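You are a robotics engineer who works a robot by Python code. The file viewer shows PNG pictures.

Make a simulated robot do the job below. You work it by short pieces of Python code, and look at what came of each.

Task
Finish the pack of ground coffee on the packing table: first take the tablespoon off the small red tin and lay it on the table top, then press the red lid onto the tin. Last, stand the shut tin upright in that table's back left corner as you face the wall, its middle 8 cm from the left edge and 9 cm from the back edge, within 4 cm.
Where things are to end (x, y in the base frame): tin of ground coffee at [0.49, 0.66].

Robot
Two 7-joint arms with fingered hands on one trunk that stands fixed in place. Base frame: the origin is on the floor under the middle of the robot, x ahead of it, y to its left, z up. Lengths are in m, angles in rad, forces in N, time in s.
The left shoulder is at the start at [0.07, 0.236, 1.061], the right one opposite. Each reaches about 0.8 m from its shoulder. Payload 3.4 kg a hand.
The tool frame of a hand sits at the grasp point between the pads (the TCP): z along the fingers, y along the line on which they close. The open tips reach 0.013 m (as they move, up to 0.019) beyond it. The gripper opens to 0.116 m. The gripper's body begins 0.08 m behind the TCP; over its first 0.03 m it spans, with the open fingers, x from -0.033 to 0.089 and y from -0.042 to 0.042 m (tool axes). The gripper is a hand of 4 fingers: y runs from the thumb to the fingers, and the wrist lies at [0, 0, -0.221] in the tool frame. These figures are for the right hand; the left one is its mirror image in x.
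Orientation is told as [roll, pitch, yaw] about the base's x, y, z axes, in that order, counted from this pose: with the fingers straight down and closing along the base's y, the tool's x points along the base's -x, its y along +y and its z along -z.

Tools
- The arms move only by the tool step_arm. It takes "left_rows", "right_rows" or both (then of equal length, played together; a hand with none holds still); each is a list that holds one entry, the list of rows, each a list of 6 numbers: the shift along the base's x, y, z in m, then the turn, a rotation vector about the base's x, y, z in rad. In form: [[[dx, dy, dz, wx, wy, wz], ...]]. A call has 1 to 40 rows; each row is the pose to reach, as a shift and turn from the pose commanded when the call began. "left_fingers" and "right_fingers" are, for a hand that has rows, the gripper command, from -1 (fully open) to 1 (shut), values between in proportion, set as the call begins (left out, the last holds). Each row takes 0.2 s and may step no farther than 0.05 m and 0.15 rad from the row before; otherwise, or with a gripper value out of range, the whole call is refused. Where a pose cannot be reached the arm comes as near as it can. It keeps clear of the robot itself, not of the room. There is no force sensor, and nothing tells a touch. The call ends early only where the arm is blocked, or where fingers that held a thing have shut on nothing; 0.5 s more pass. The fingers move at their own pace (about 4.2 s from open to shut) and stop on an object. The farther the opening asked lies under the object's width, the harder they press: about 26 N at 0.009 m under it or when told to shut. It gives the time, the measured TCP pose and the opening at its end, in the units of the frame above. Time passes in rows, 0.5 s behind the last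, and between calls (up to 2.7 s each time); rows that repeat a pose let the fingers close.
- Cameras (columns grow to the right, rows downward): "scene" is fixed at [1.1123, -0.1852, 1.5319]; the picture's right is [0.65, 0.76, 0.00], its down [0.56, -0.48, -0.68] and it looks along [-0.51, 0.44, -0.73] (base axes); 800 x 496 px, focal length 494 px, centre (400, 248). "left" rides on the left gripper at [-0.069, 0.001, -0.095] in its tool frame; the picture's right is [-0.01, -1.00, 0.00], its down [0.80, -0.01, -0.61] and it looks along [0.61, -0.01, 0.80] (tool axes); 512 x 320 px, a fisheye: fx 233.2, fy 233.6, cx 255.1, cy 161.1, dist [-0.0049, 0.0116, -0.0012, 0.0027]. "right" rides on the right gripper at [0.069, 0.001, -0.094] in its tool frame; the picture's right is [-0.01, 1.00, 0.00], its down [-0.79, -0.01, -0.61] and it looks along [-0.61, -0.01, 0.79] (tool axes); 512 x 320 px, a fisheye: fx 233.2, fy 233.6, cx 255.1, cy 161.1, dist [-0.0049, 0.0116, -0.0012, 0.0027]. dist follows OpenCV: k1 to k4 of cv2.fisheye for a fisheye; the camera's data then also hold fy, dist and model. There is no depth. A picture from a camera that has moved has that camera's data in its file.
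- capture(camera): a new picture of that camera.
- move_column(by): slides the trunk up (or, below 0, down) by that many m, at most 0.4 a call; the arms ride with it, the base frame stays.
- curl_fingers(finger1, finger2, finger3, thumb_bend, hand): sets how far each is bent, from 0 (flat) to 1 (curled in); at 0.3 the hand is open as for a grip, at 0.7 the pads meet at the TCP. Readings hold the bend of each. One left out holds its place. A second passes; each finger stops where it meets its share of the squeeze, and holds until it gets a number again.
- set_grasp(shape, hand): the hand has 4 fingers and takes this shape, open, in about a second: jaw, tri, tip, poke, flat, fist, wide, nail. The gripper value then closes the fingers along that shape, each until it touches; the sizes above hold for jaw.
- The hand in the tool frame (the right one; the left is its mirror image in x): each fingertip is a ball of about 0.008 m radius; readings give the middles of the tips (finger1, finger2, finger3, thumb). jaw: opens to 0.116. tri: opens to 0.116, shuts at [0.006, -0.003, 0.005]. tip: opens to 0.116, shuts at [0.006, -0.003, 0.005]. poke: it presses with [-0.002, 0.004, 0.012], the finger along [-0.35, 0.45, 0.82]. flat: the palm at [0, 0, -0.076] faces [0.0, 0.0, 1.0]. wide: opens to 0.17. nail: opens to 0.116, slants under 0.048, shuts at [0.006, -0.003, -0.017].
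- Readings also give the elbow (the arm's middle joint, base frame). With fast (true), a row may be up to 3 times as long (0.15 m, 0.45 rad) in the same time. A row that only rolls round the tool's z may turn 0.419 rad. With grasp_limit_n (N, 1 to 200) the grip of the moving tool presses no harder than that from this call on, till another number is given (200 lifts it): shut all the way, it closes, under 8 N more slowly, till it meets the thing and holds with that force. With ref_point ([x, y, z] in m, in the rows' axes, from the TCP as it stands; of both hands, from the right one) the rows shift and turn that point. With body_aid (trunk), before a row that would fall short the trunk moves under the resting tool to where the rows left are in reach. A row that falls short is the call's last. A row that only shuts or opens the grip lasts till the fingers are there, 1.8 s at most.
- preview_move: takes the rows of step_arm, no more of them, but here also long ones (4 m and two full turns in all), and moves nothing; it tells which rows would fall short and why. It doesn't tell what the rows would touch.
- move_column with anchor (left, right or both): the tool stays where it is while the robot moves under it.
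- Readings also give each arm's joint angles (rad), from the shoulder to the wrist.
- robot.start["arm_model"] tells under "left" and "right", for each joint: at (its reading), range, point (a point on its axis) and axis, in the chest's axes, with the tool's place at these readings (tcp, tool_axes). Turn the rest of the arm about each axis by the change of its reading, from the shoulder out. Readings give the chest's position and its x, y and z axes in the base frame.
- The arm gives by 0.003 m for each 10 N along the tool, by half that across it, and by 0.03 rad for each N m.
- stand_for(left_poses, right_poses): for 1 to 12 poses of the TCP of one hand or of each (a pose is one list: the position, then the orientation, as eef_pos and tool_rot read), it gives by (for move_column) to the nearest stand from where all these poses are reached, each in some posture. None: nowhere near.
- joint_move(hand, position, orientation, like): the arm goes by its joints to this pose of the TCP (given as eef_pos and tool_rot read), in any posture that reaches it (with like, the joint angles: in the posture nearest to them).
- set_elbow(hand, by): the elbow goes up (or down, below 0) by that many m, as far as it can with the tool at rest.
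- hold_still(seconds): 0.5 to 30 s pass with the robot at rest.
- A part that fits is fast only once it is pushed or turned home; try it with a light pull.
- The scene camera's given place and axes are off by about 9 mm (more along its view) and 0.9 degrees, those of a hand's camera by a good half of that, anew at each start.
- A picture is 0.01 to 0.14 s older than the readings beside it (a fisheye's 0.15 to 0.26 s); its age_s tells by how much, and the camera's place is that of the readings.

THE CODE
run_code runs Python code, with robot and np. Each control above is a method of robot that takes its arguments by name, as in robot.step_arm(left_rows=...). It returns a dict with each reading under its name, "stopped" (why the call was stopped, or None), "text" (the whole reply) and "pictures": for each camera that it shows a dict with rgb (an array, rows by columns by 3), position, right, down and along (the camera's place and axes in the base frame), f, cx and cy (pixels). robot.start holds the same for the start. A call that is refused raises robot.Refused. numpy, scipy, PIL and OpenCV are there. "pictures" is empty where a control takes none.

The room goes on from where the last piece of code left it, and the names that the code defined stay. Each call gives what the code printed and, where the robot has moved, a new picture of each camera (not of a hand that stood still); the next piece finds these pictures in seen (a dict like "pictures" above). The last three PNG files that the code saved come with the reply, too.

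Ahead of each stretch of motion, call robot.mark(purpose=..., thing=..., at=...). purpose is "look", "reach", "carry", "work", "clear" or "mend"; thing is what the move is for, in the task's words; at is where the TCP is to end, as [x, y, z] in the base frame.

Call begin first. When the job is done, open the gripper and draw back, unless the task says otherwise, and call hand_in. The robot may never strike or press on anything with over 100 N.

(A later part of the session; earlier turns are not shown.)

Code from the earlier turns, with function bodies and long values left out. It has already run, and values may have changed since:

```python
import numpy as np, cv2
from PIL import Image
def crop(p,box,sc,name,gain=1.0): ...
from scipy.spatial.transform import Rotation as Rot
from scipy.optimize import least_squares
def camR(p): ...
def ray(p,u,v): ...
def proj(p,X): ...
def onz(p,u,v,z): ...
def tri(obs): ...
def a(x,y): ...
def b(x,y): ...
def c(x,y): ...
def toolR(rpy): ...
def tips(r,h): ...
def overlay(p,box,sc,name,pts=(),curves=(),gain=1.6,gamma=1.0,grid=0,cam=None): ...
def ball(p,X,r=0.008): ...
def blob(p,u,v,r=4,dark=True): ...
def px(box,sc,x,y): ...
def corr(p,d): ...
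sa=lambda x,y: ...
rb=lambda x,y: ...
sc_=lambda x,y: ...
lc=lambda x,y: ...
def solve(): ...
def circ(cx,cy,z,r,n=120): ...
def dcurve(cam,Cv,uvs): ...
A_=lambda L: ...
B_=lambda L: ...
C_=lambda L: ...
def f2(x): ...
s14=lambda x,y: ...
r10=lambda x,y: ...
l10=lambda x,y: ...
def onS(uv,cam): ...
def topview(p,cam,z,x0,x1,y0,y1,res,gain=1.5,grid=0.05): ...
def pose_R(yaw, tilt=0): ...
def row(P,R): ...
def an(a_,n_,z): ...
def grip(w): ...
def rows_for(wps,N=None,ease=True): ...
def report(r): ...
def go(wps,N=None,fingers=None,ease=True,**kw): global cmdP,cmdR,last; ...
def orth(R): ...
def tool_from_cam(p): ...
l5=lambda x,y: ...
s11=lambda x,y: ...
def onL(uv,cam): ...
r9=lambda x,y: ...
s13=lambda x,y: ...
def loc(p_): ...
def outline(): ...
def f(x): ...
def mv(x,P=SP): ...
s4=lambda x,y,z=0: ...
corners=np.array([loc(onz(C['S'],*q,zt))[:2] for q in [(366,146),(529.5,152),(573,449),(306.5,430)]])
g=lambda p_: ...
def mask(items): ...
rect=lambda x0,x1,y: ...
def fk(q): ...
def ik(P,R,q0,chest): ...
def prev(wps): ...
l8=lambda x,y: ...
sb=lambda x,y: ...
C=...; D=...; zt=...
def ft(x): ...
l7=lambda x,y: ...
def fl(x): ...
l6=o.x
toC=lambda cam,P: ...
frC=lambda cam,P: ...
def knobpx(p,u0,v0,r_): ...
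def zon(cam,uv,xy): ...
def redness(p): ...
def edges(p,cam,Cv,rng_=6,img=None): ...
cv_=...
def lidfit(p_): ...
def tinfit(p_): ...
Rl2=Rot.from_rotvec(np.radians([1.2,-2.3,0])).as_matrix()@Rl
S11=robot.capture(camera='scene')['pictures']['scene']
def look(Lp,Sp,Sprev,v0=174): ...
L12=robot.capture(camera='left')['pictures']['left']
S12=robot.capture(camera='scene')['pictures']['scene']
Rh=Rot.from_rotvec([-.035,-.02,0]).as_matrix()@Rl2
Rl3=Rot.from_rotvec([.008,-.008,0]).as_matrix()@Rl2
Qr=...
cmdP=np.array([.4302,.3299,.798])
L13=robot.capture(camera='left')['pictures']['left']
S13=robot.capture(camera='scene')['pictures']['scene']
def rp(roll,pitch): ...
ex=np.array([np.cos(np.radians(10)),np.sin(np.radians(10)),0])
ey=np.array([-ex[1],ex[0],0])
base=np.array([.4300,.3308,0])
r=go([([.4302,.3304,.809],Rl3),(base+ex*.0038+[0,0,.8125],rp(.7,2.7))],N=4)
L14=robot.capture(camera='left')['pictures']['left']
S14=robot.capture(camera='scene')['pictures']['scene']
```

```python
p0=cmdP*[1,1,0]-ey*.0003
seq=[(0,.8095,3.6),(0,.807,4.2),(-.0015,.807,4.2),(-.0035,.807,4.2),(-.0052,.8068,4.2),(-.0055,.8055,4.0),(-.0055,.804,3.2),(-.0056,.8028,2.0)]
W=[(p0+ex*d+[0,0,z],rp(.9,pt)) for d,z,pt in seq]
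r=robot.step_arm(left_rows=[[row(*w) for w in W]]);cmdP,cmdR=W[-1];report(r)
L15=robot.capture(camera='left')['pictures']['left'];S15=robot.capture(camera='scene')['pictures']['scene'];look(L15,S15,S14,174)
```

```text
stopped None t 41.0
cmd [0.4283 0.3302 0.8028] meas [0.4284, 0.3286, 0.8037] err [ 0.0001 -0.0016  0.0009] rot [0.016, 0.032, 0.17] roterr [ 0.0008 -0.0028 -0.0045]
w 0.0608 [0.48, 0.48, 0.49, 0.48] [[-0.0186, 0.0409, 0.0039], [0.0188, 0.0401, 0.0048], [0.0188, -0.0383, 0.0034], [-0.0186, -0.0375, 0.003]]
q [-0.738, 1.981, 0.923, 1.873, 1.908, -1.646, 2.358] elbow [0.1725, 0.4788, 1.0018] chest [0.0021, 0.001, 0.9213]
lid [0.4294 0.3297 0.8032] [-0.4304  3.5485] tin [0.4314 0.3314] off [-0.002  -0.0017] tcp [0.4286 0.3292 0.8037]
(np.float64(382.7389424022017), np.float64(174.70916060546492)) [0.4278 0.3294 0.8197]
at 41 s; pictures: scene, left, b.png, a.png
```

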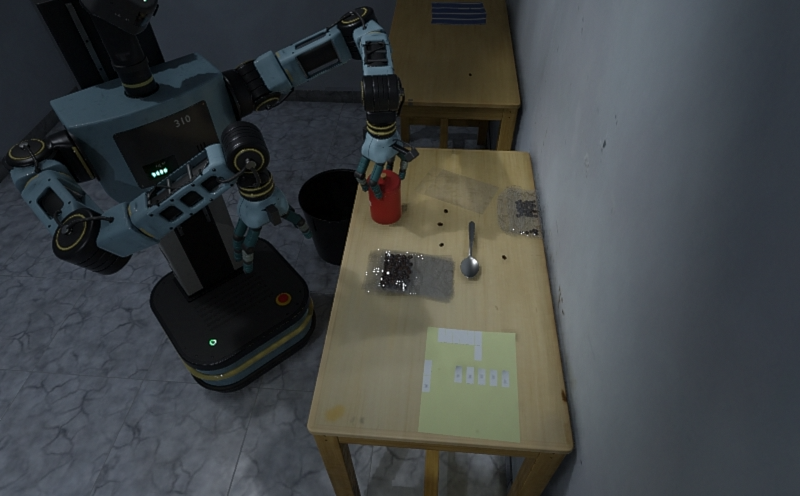

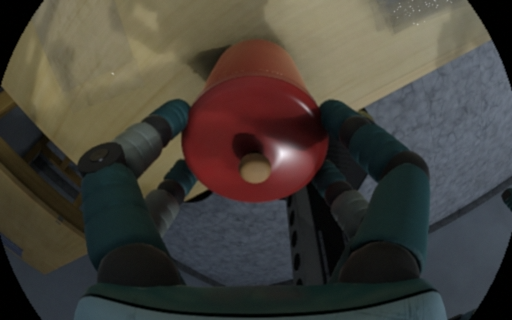

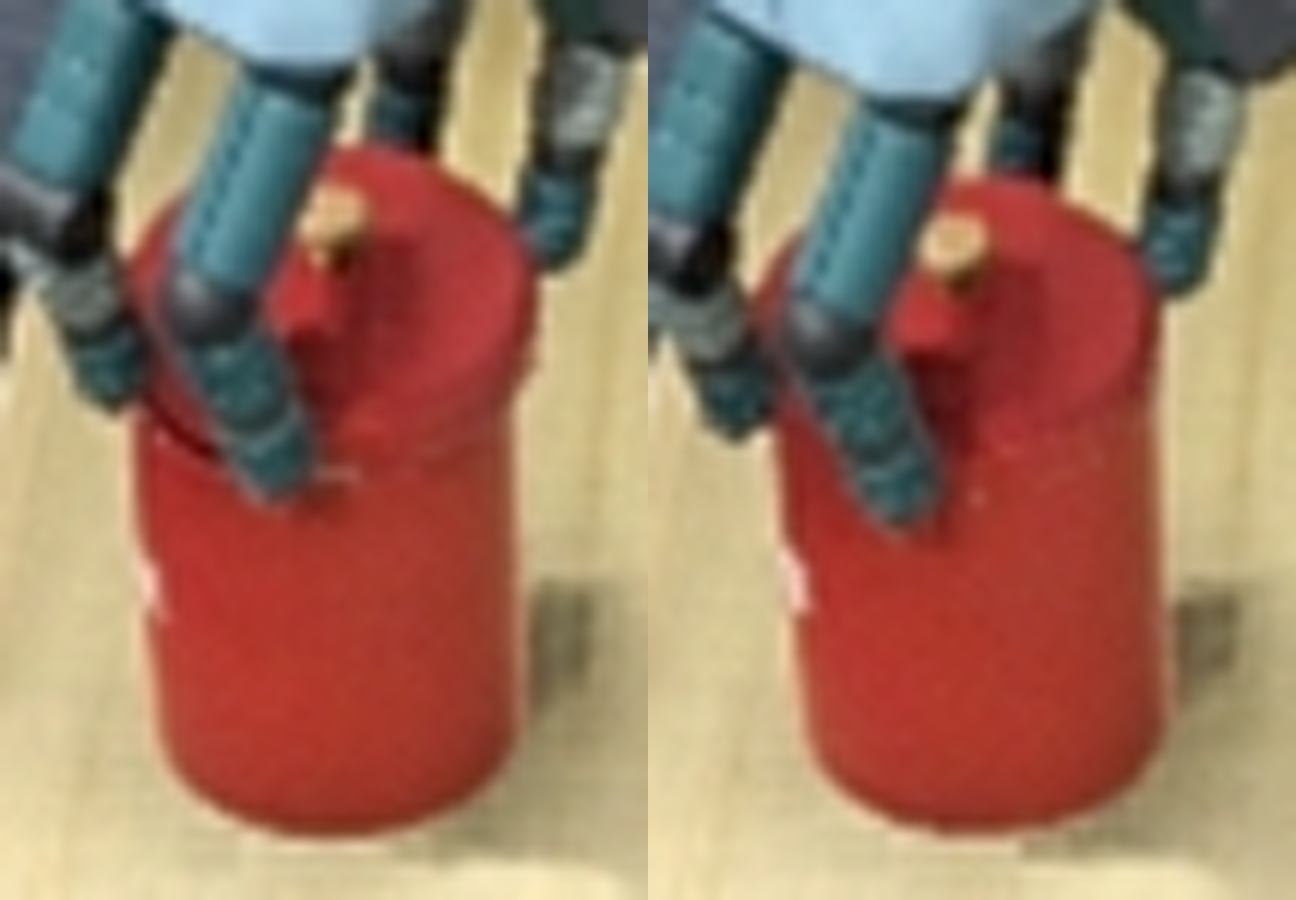

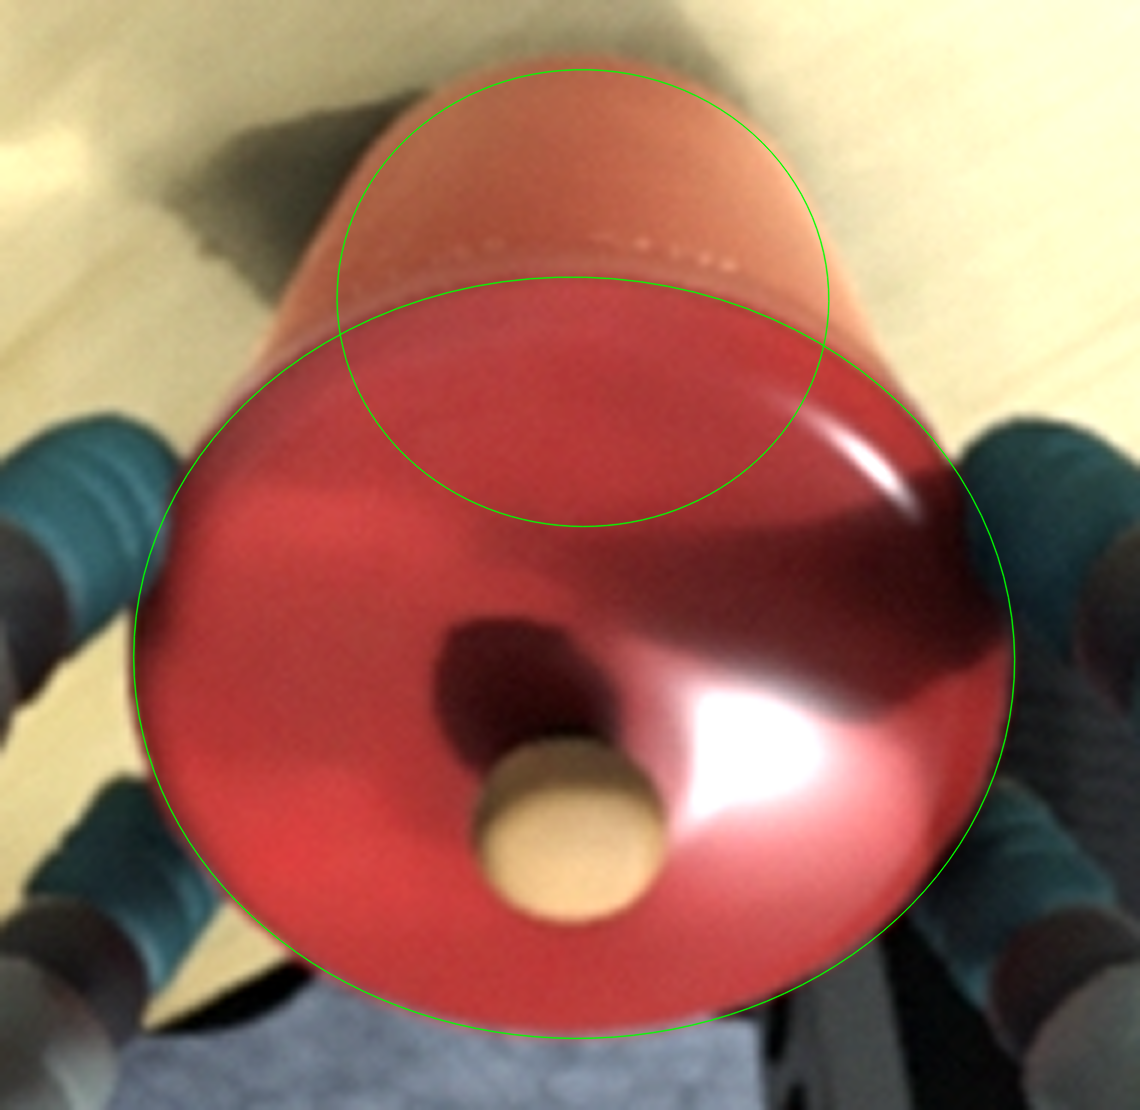

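```python
robot.mark(purpose='work',thing='red lid',at=[.429,.329,.797])
seq=[(-.0056,0,.8017,.7),(-.0056,0,.8005,-.7),(-.0054,0,.799,-1.7),(-.005,.0002,.7975,-1.9),(-.0045,.0005,.796,-1.9),(-.0043,.0006,.7945,-1.9)]
W=[(p0+ex*d+ey*e+[0,0,z],rp(.9,pt)) for d,e,z,pt in seq]
r=robot.step_arm(left_rows=[[row(*w) for w in W]]);cmdP,cmdR=W[-1];report(r)
L16=robot.capture(camera='left')['pictures']['left'];S16=robot.capture(camera='scene')['pictures']['scene'];look(L16,S16,S15,176)
```

```text
stopped None t 42.4
cmd [0.4295 0.331  0.7945] meas [0.4291, 0.3297, 0.798] err [-0.0004 -0.0013  0.0035] rot [0.013, -0.028, 0.17] roterr [-0.0036  0.0046 -0.0046]
w 0.0608 [0.48, 0.48, 0.49, 0.48] [[-0.0186, 0.0409, 0.0039], [0.0188, 0.0401, 0.0048], [0.0188, -0.0383, 0.0034], [-0.0186, -0.0375, 0.003]]
q [-0.723, 1.934, 0.913, 1.937, 1.847, -1.602, 2.382] elbow [0.16, 0.4856, 0.9994] chest [0.0018, 0.0008, 0.9214]
lid [0.4289 0.3306 0.7963] [-0.6744  0.7184] tin [0.4293 0.3313] off [-0.0004 -0.0007] tcp [0.4282 0.3301 0.7966]
(np.float64(382.84819734345353), np.float64(176.25085388994307)) [0.4278 0.3295 0.8153]
at 42 s; pictures: scene, left, b.png, a.png
```

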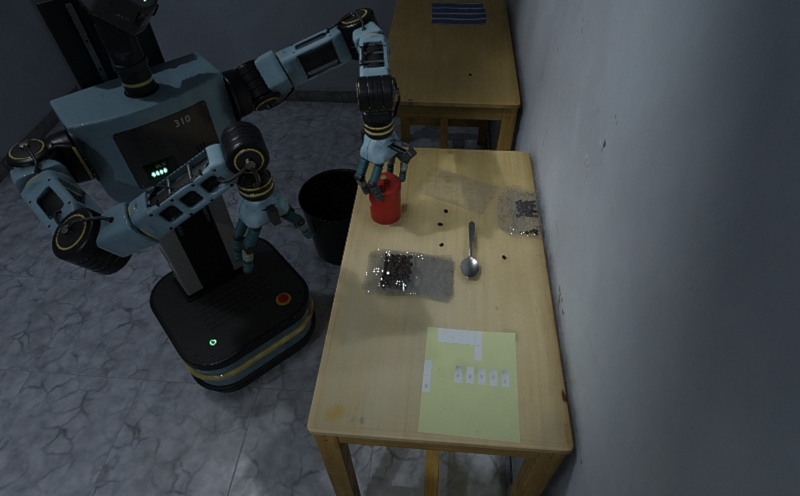

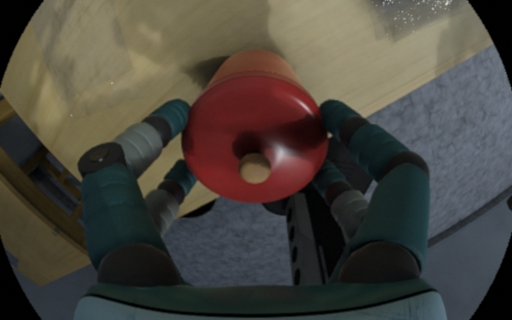

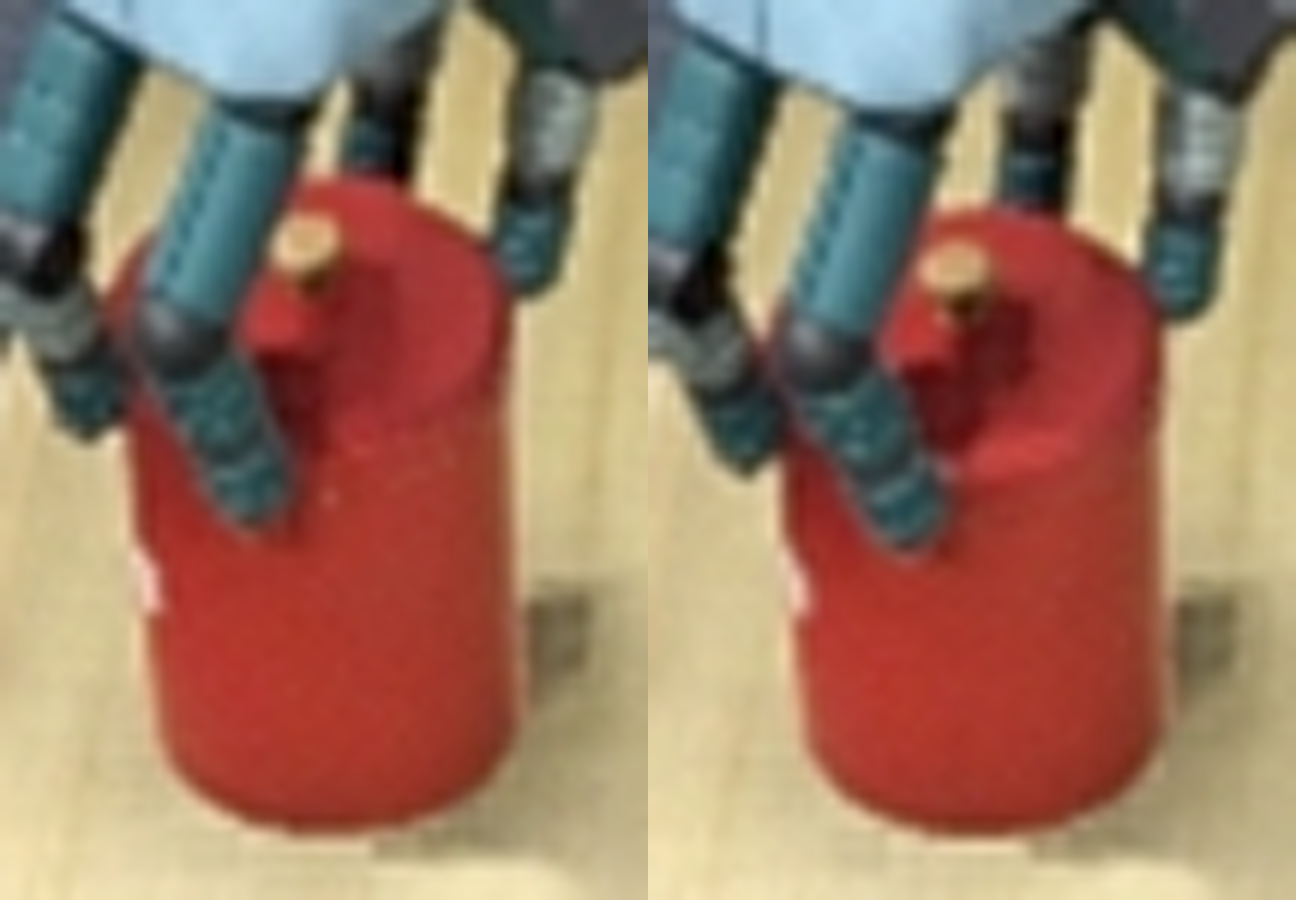

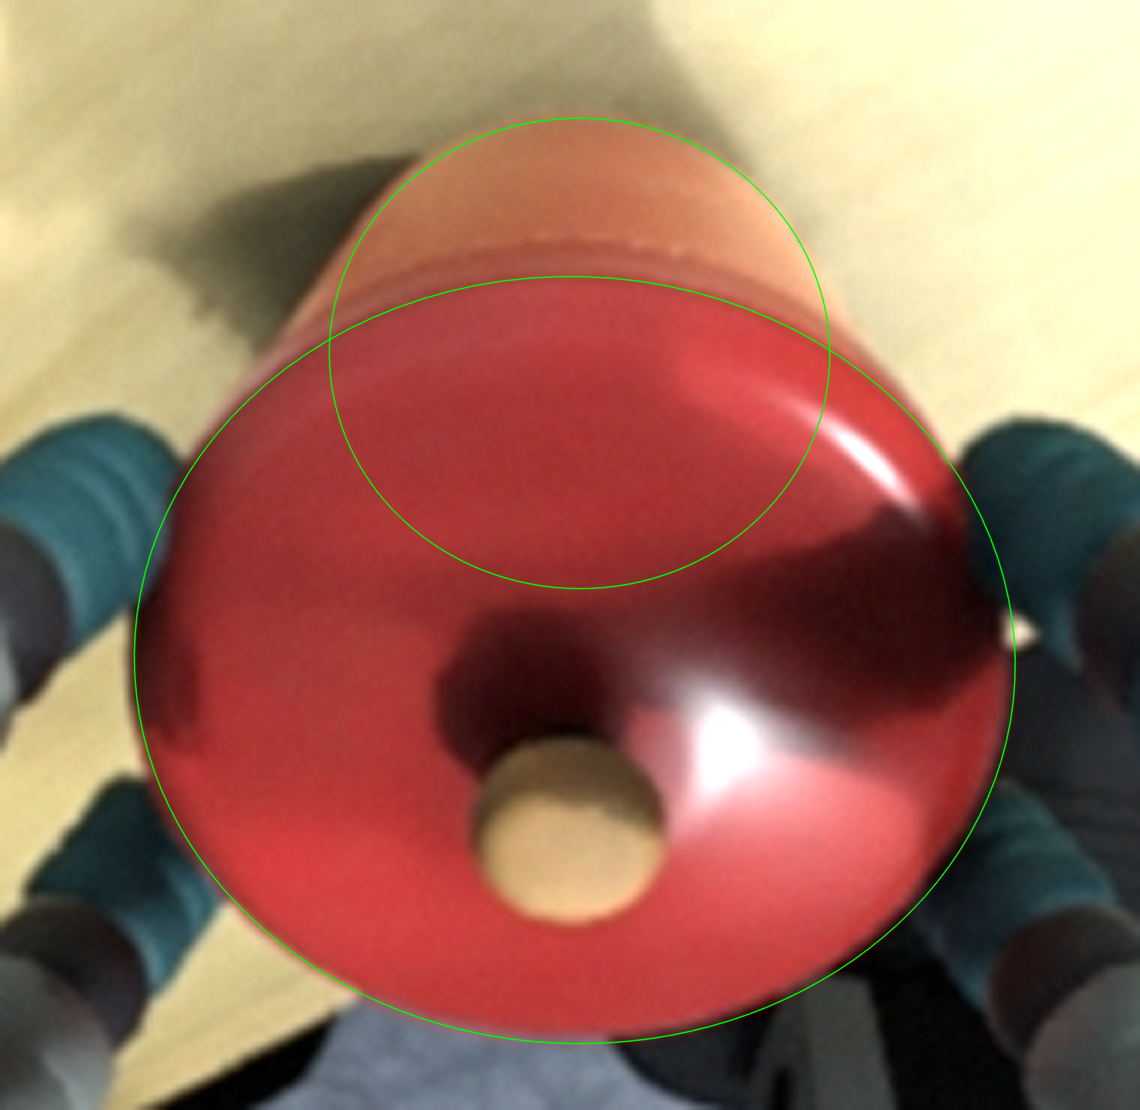

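```python
r=go([([cmdP[0]+.0003,cmdP[1]+.0003,.7835],rp(1.1,-2.3))],N=5)
L17=robot.capture(camera='left')['pictures']['left'];S17=robot.capture(camera='scene')['pictures']['scene'];look(L17,S17,S16,176)
```

```text
5 rows
stopped None t 43.6
cmd [0.4298 0.3313 0.7835] meas [0.4297, 0.3293, 0.7955] err [-0.0001 -0.002   0.012 ] rot [0.013, -0.04, 0.169] roterr [-0.0061 -0.0009 -0.0058]
w 0.0608 [0.48, 0.48, 0.49, 0.48] [[-0.0186, 0.0409, 0.0039], [0.0195, 0.0401, 0.0038], [0.0188, -0.0383, 0.0034], [-0.0186, -0.0375, 0.003]]
q [-0.768, 1.922, 0.953, 1.939, 1.822, -1.602, 2.384] elbow [0.1625, 0.484, 0.9921] chest [0.001, -0.001, 0.921]
lid [0.4284 0.3301 0.7963] [-0.9072  0.8818] tin [0.4281 0.3311] off [ 0.0003 -0.001 ] tcp [0.4277 0.3296 0.7956]
(np.float64(382.84774995622485), np.float64(175.88180703904746)) [0.4279 0.3295 0.8164]
at 44 s; pictures: scene, b.png, a.png
```

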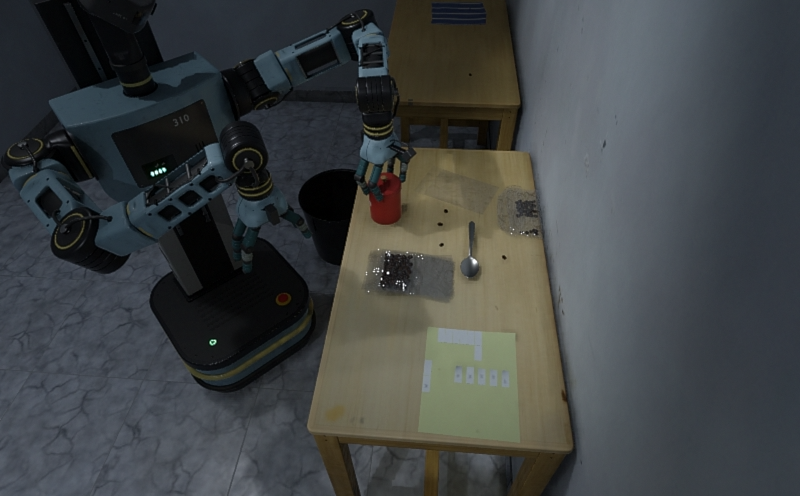

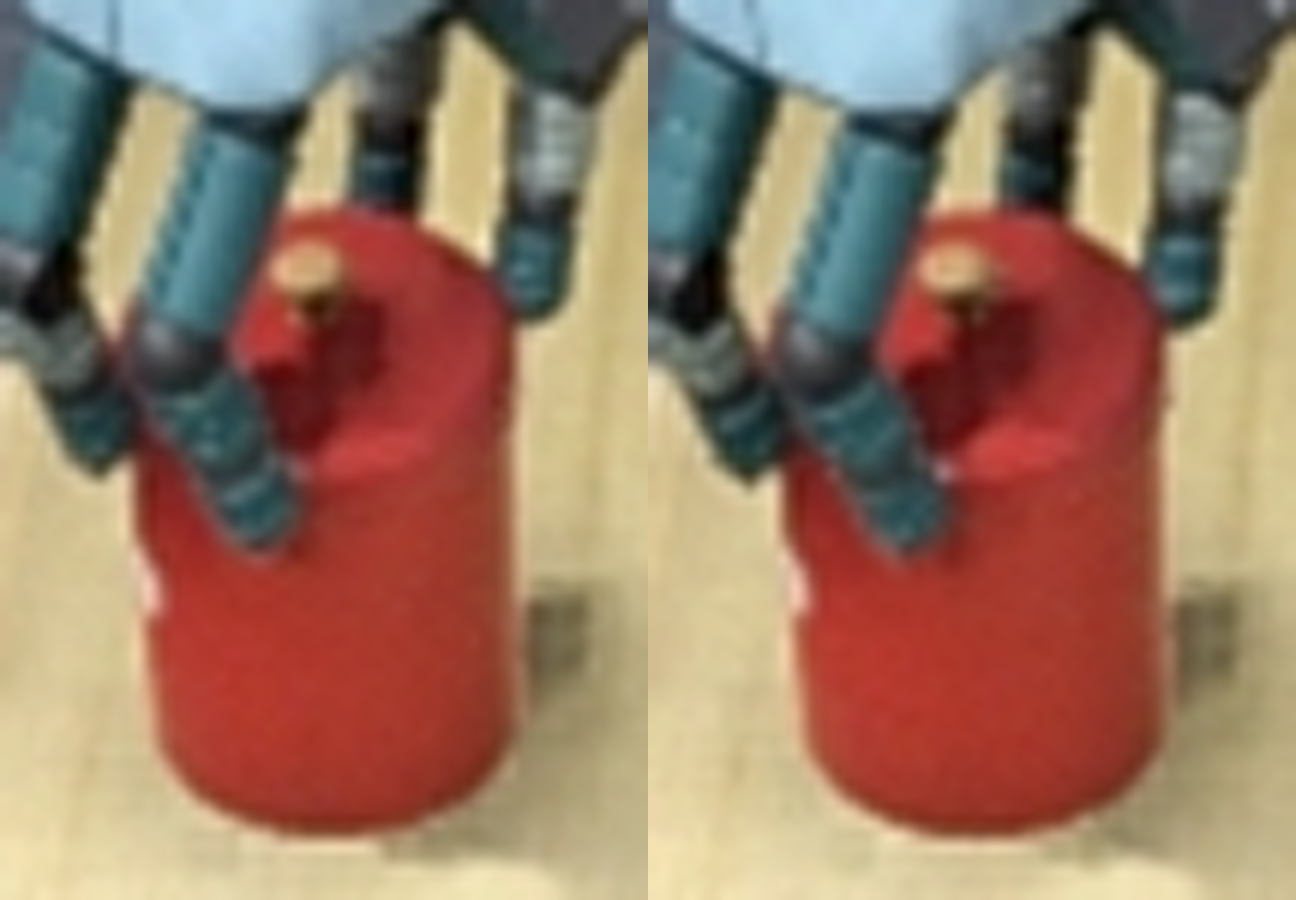

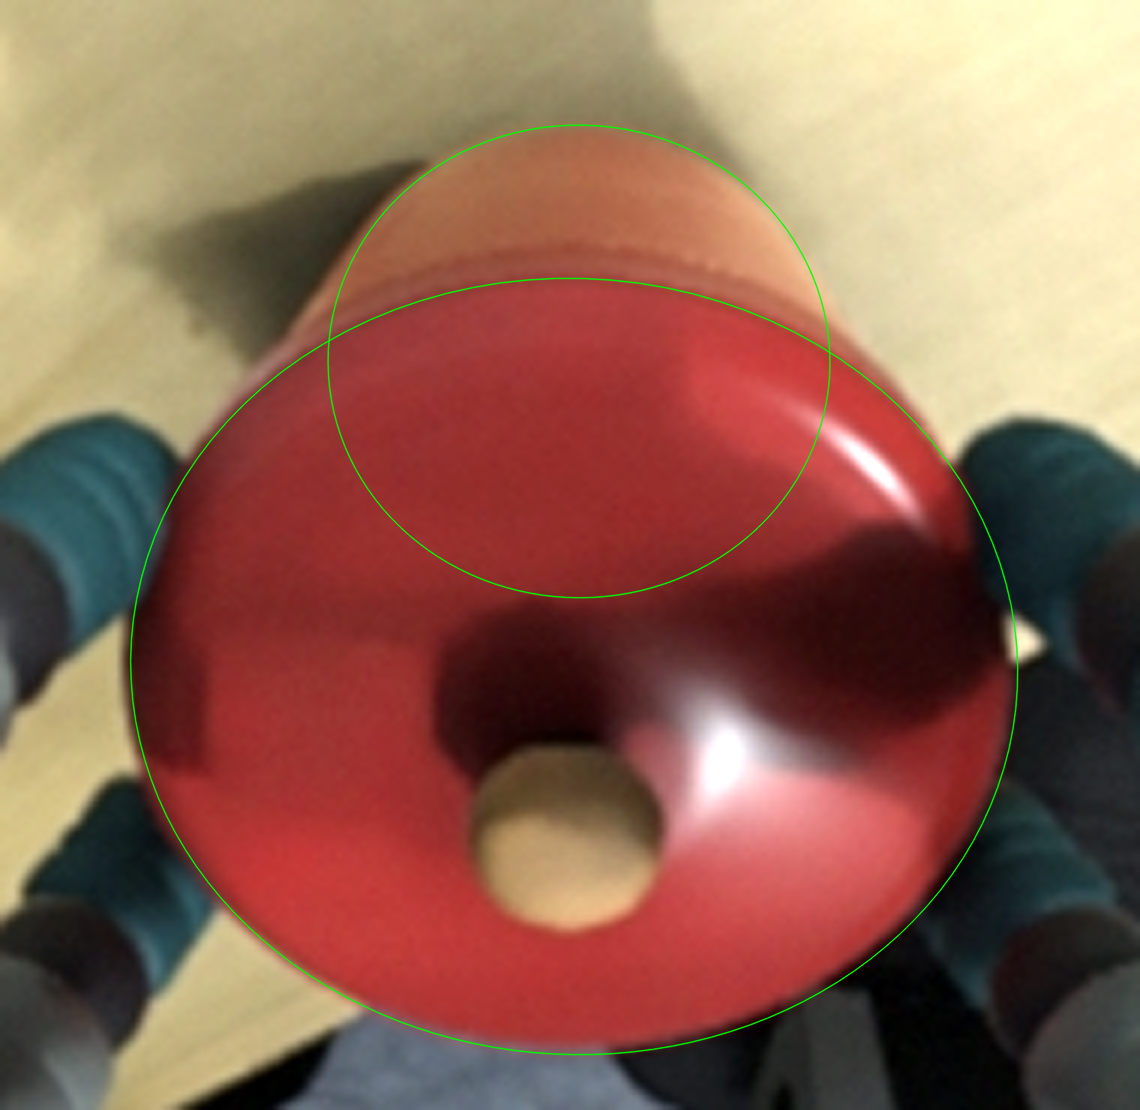

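```python
r=go([([cmdP[0],cmdP[1],.7952],rp(.9,-2.2))],N=2)
r=go([([cmdP[0],cmdP[1],.8020],cmdR)],N=4,grasp_limit_n=7)
L18=robot.capture(camera='left')['pictures']['left'];S18=robot.capture(camera='scene')['pictures']['scene'];look(L18,S18,S17,174)
```

```text
2 rows
stopped None t 44.4
cmd [0.4298 0.3313 0.7952] meas [0.4285, 0.3288, 0.7962] err [-0.0013 -0.0025  0.001 ] rot [0.009, -0.035, 0.169] roterr [-0.0072  0.0022 -0.0058]
w 0.0606 [0.48, 0.48, 0.49, 0.48] [[-0.0186, 0.0409, 0.0039], [0.0195, 0.0401, 0.0038], [0.0188, -0.0383, 0.0034], [-0.0186, -0.0375, 0.003]]
q [-0.757, 1.923, 0.953, 1.939, 1.831, -1.611, 2.384] elbow [0.1625, 0.484, 0.9921] chest [0.0012, 0.0004, 0.9207]
4 rows
stopped None t 45.6
cmd [0.4298 0.3313 0.802 ] meas [0.4295, 0.331, 0.8034] err [-0.0003 -0.0003  0.0014] rot [0.017, -0.037, 0.171] roterr [ 0.001   0.0016 -0.0035]
w 0.0634 [0.48, 0.47, 0.48, 0.48] [[-0.0193, 0.0408, 0.0048], [0.0188, 0.0415, 0.0049], [0.0183, -0.0403, 0.0045], [-0.019, -0.0393, 0.0042]]
q [-0.745, 1.927, 0.956, 1.937, 1.838, -1.625, 2.386] elbow [0.1627, 0.4822, 0.9967] chest [0.0021, 0.0009, 0.9209]
lid [0.4292 0.3312 0.8021] [-0.2678  0.5916] tin [0.4289 0.3337] off [ 0.0002 -0.0025] tcp [0.4284 0.331  0.8029]
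(np.float64(383.07849829351534), np.float64(173.69872789326715)) [0.4283 0.3301 0.8225]
at 46 s; pictures: scene, left, b.png, a.png
```

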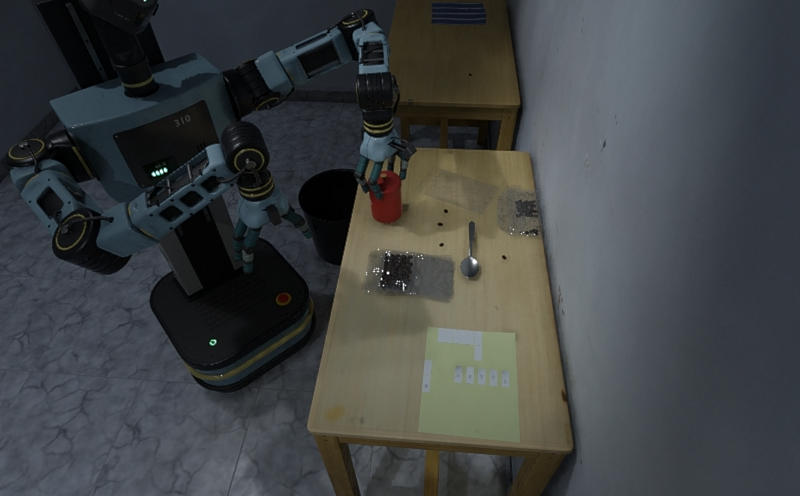

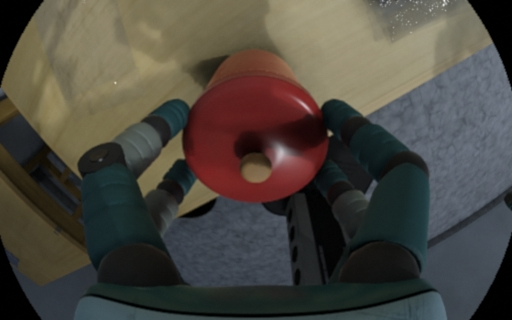

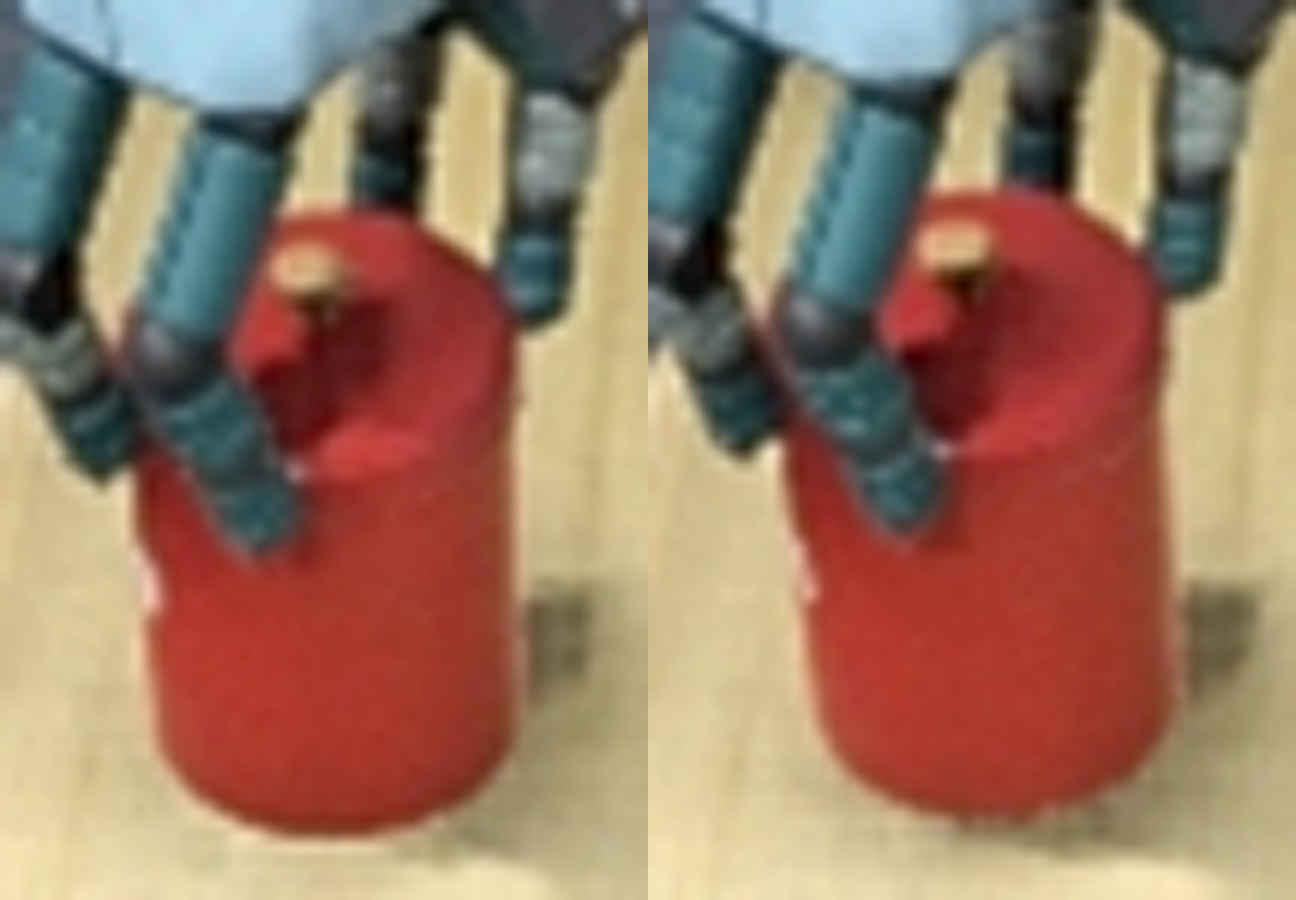

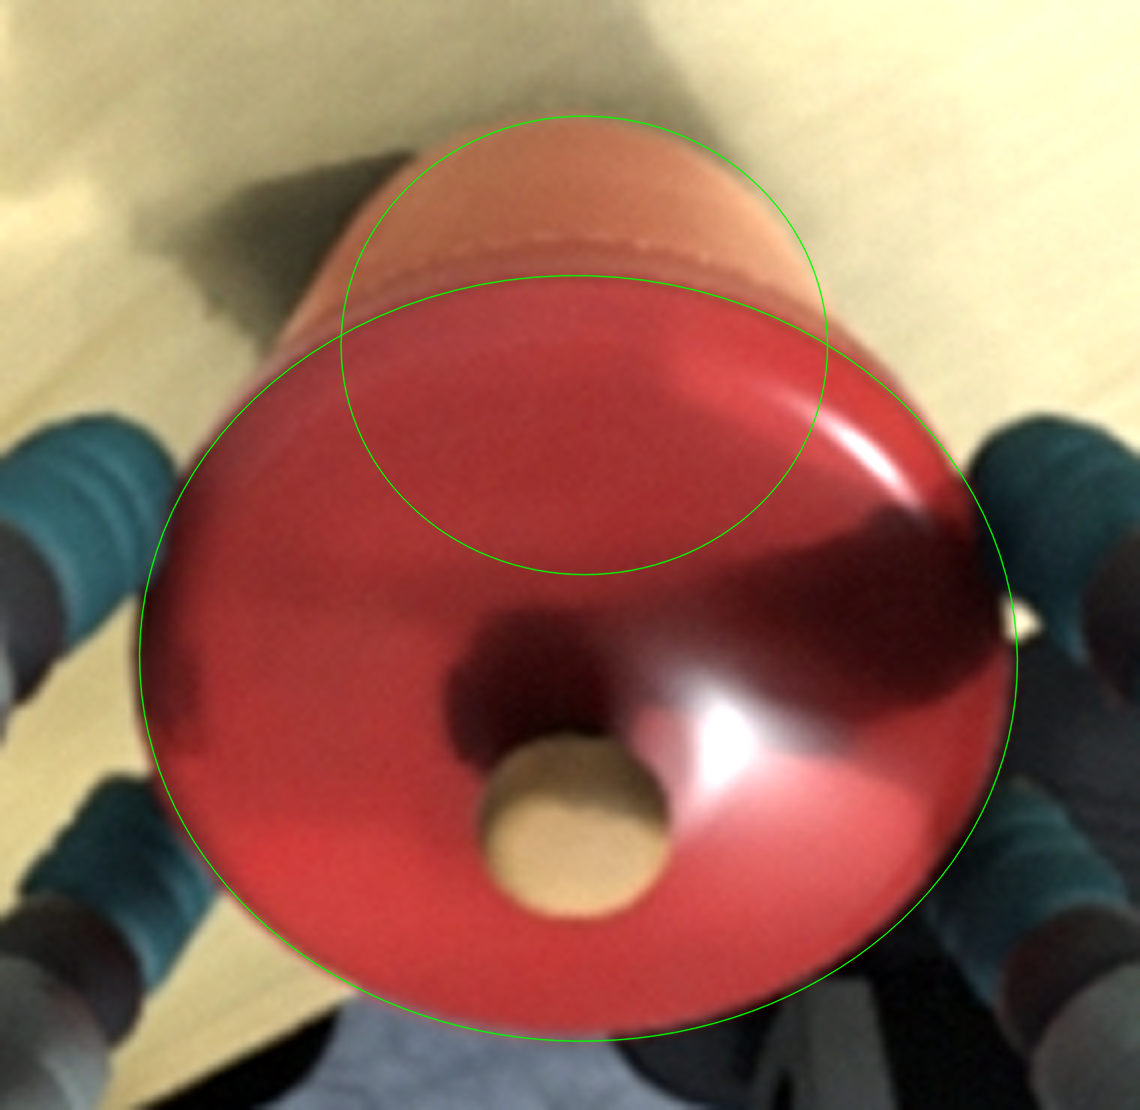

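```python
tc=np.array([.4293,.3322,0]);Rg=pose_R(12,18);Pg=tc+[.0005,.0008,.760]-Rg[:,2]*[.005,.005,0]
Rf=pose_R(40,18);Pf=np.array([.491,.658,0])+[.0005,.0008,.760]-Rf[:,2]*[.005,.005,0]
pv=prev([(Pg,Rg),(Pg+[0,0,.045],Rg),(Pf+[0,0,.045],Rf),(Pf+[0,0,-.004],Rf),(Pf+[-.03,-.03,.10],Rf),([.36,.52,.92],Rf)]);print(pv)
if pv.startswith('every'):
    r=go([([cmdP[0],cmdP[1],.7952],cmdR)],N=2)
    robot.mark(purpose='reach',thing='shut tin of ground coffee',at=Pg.tolist())
    Qr=np.vstack([np.zeros((3,6)),rows_for([(Pg,Rg)],7)])
    r=robot.step_arm(left_rows=[Qr.tolist()],left_fingers=grip(.092));cmdP,cmdR=Pg.copy(),Rg;report(r)
```

```text
every row is in reach
2 rows
stopped None t 46.3
cmd [0.4298 0.3313 0.7952] meas [0.4295, 0.3305, 0.7971] err [-0.0003 -0.0008  0.0019] rot [0.017, -0.037, 0.171] roterr [ 0.001   0.0016 -0.0035]
w 0.0636 [0.47, 0.47, 0.48, 0.49] [[-0.0193, 0.0408, 0.0048], [0.0188, 0.0415, 0.0049], [0.0183, -0.0403, 0.0045], [-0.0199, -0.0389, 0.0051]]
q [-0.752, 1.925, 0.949, 1.941, 1.829, -1.613, 2.386] elbow [0.1644, 0.4852, 0.9942] chest [0.0019, 0.0009, 0.921]
stopped None t 49.9
cmd [0.4283 0.3327 0.76  ] meas [0.4284, 0.3311, 0.7614] err [ 0.0001 -0.0016  0.0014] rot [0.004, -0.316, 0.212] roterr [ 0.0041 -0.001   0.0038]
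w 0.0918 [0.38, 0.38, 0.38, 0.38] [[-0.0185, 0.055, 0.0053], [0.0184, 0.0542, 0.0051], [0.0194, -0.0536, 0.0036], [-0.0184, -0.0542, 0.0052]]
q [-0.726, 1.696, 0.878, 2.243, 1.47, -1.452, 2.557] elbow [0.122, 0.505, 0.9502] chest [0.0018, 0.0009, 0.9209]
at 50 s; pictures: scene, left
```

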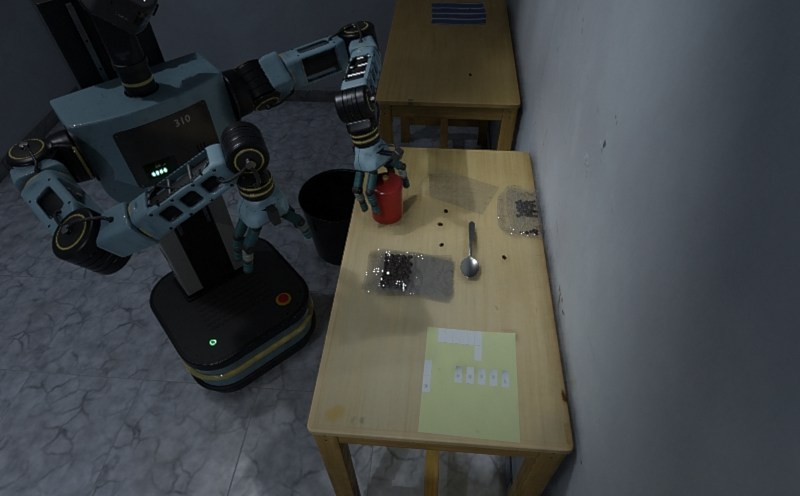

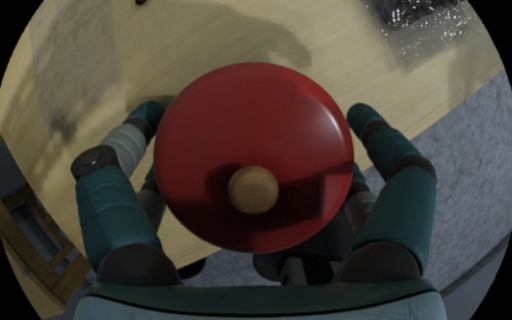

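```python
L19,S19=seen['left'],seen['scene']
def lidfit2(p_,c0_):
    cam=corr(p_,D['left']);x=np.r_[c0_,0,0]
    for it in range(2):
        E=edges(p_,cam,cv_(x,l6[2],0),9-4*it);pts=E[E[:,2]>.06,:2]
        x=least_squares(lambda x:np.r_[dcurve(cam,cv_(x,l6[2],0),pts),x[3:]*3],x,x_scale=.01,loss='soft_l1',f_scale=.5).x
    return x,cam
x,cam=lidfit2(L19,[.4293,.333,.7963]);print(x[:3],np.degrees(x[3:]),tool_from_cam(L19)[0])
k=knobpx(S19,385,176,4);print(k,zon(C['S'],k,x[:2]))
Image.fromarray(np.hstack([overlay(p_,(358,155,412,230),12,None,cam=C['S'],gamma=.9,gain=2) for p_ in(S17,S19)])).save('b.png')
```

```text
[0.4303 0.3348 0.7956] [-3.662  -1.0712] [0.4278 0.3324 0.76  ]
(np.float64(383.66867140513943), np.float64(176.04455986878077)) [0.428  0.3317 0.8148]
at 50 s; pictures: b.png
```

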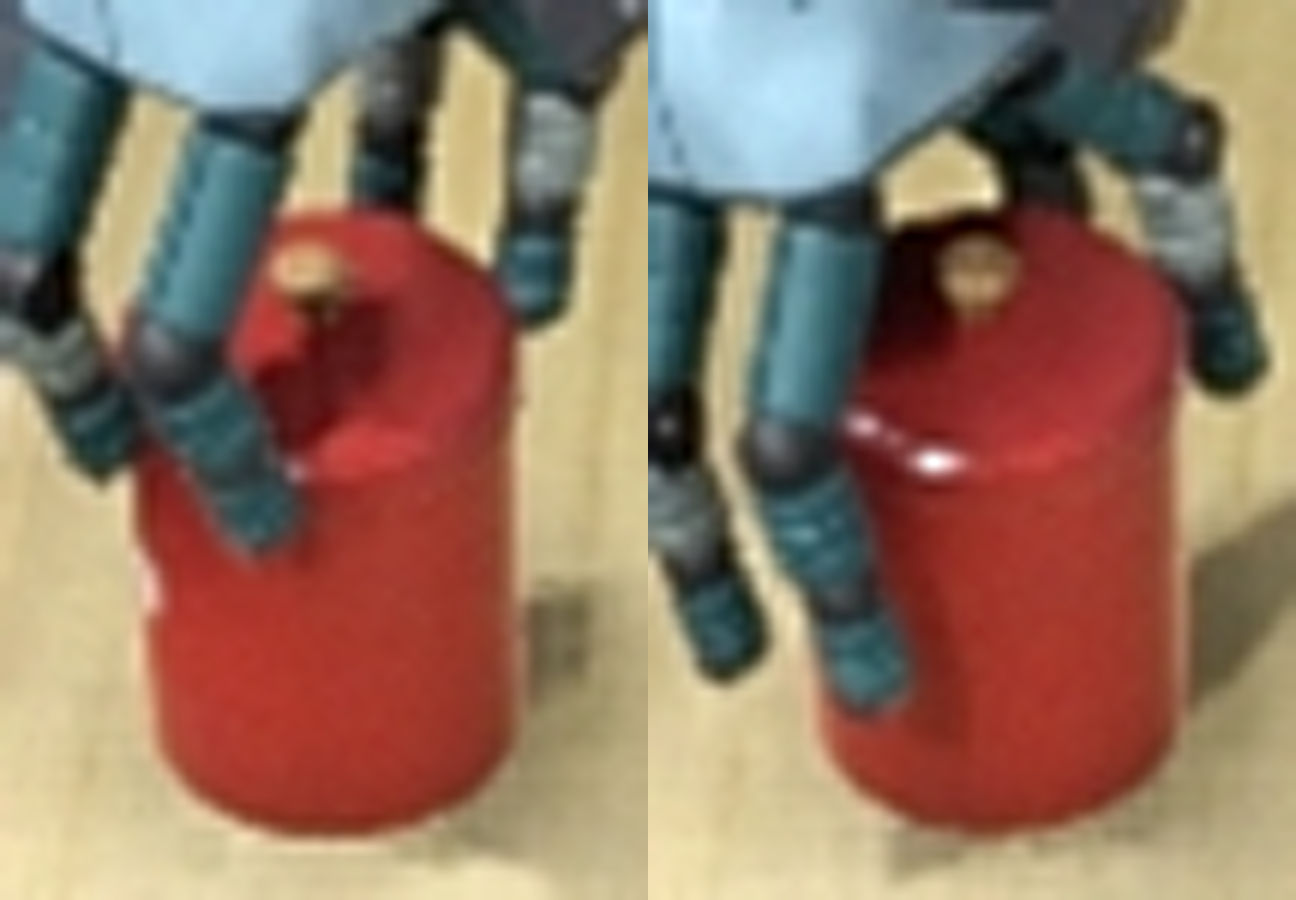

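```python
r=go([(cmdP+[.0005,.0015,0],Rg)],N=4,fingers=1.0,grasp_limit_n=15)
```

```text
4 rows
stopped None t 52.1
cmd [0.4288 0.3342 0.76  ] meas [0.4292, 0.3332, 0.7617] err [ 0.0004 -0.001   0.0017] rot [0.004, -0.313, 0.211] roterr [0.0035 0.0019 0.0028]
w 0.0582 [0.49, 0.49, 0.5, 0.5] [[-0.0191, 0.039, 0.0045], [0.0199, 0.0375, 0.0055], [0.0189, -0.0359, 0.0061], [-0.0193, -0.0363, 0.0045]]
q [-0.726, 1.693, 0.876, 2.239, 1.47, -1.454, 2.55] elbow [0.118, 0.506, 0.9527] chest [0.0019, 0.0009, 0.9209]
at 52 s; pictures: scene, left
```

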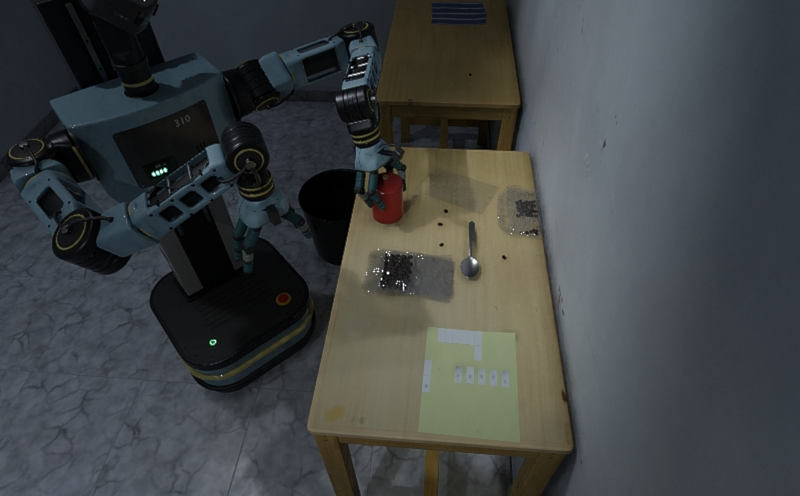

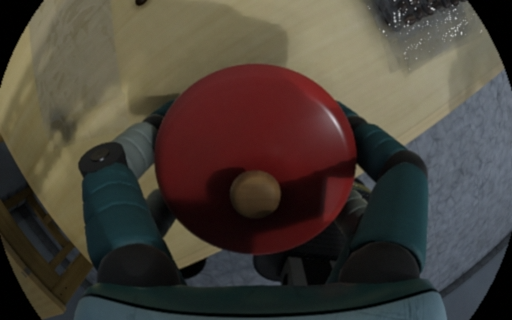

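```python
L20=seen['left']
wps=[(cmdP+[.002,.012,.04],Rg),(Pf+[-.012,-.06,.048],pose_R(35,18)),(Pf+[0,0,.012],Rf)]
pv=prev(wps+[(Pf+[0,0,-.005],Rf)]);print(pv)
if pv.startswith('every'):
    robot.mark(purpose='carry',thing='shut tin of ground coffee',at=Pf.tolist())
    r=go(wps,N=16)
```

```text
every row is in reach
16 rows
stopped None t 55.9
cmd [0.4903 0.6578 0.772 ] meas [0.4903, 0.6581, 0.7729] err [-0.      0.0003  0.0009] rot [0.003, -0.31, 0.695] roterr [-0.0005  0.005  -0.0022]
w 0.0576 [0.49, 0.49, 0.51, 0.5] [[-0.0191, 0.039, 0.0045], [0.0199, 0.0375, 0.0055], [0.0189, -0.0359, 0.0061], [-0.0193, -0.0363, 0.0045]]
q [-0.862, 1.852, 0.826, 1.049, 1.634, -1.325, 1.97] elbow [0.1575, 0.4915, 0.9688] chest [0.0019, 0.0022, 0.9196]
at 56 s; pictures: scene, left
```

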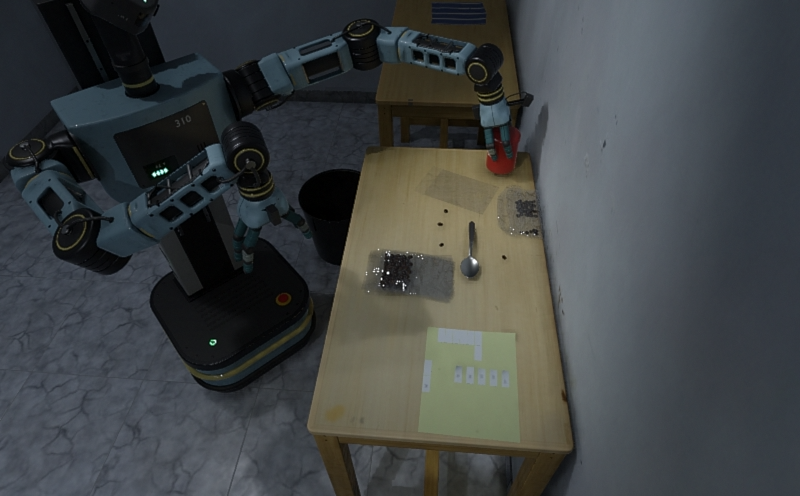

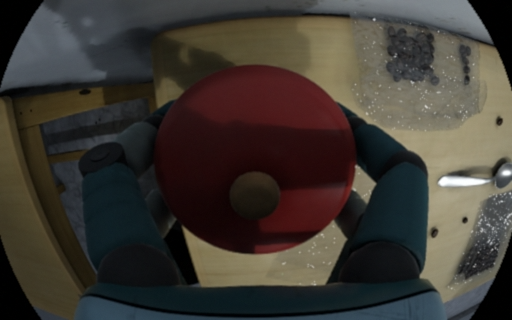

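```python
L21,S21=seen['left'],seen['scene']
x,cam=lidfit2(L21,[.491,.659,.808]);print(x[:3],np.degrees(x[3:]),loc(x[:3]))
for q in [(154,45),(157,100),(190,250),(197,280),(175,27),(250,17),(340,15)]: print(q,loc(onz(cam,*q,zt)))
cv2_=[circ(.491,.6585,zt+.012,.0365),circ(.491,.6585,.808,.0376)]
_=overlay(S21,(465,85,545,190),11,'a.png',curves=cv2_,cam=C['S'],gamma=.9,gain=1.8)
_=overlay(L21,(120,0,420,300),3,'b.png',curves=[np.array([an(*q,zt) for q in np.r_[np.linspace(corners[0],corners[1],40),np.linspace(corners[1],corners[2],60)]])],cam=cam,gamma=.8,gain=2)
```

```text
[0.4897 0.6592 0.8099] [ 1.4414 -3.7649] [0.1854 0.2768 0.8099]
(154, 45) [0.2609 0.3525 0.6996]
(157, 100) [0.2641 0.3057 0.6996]
(190, 250) [0.2658 0.1513 0.6996]
(197, 280) [0.2697 0.103  0.6996]
(175, 27) [0.2411 0.3639 0.6996]
(250, 17) [0.1804 0.3625 0.6996]
(340, 15) [0.1069 0.3628 0.6996]
at 56 s; pictures: a.png, b.png
```

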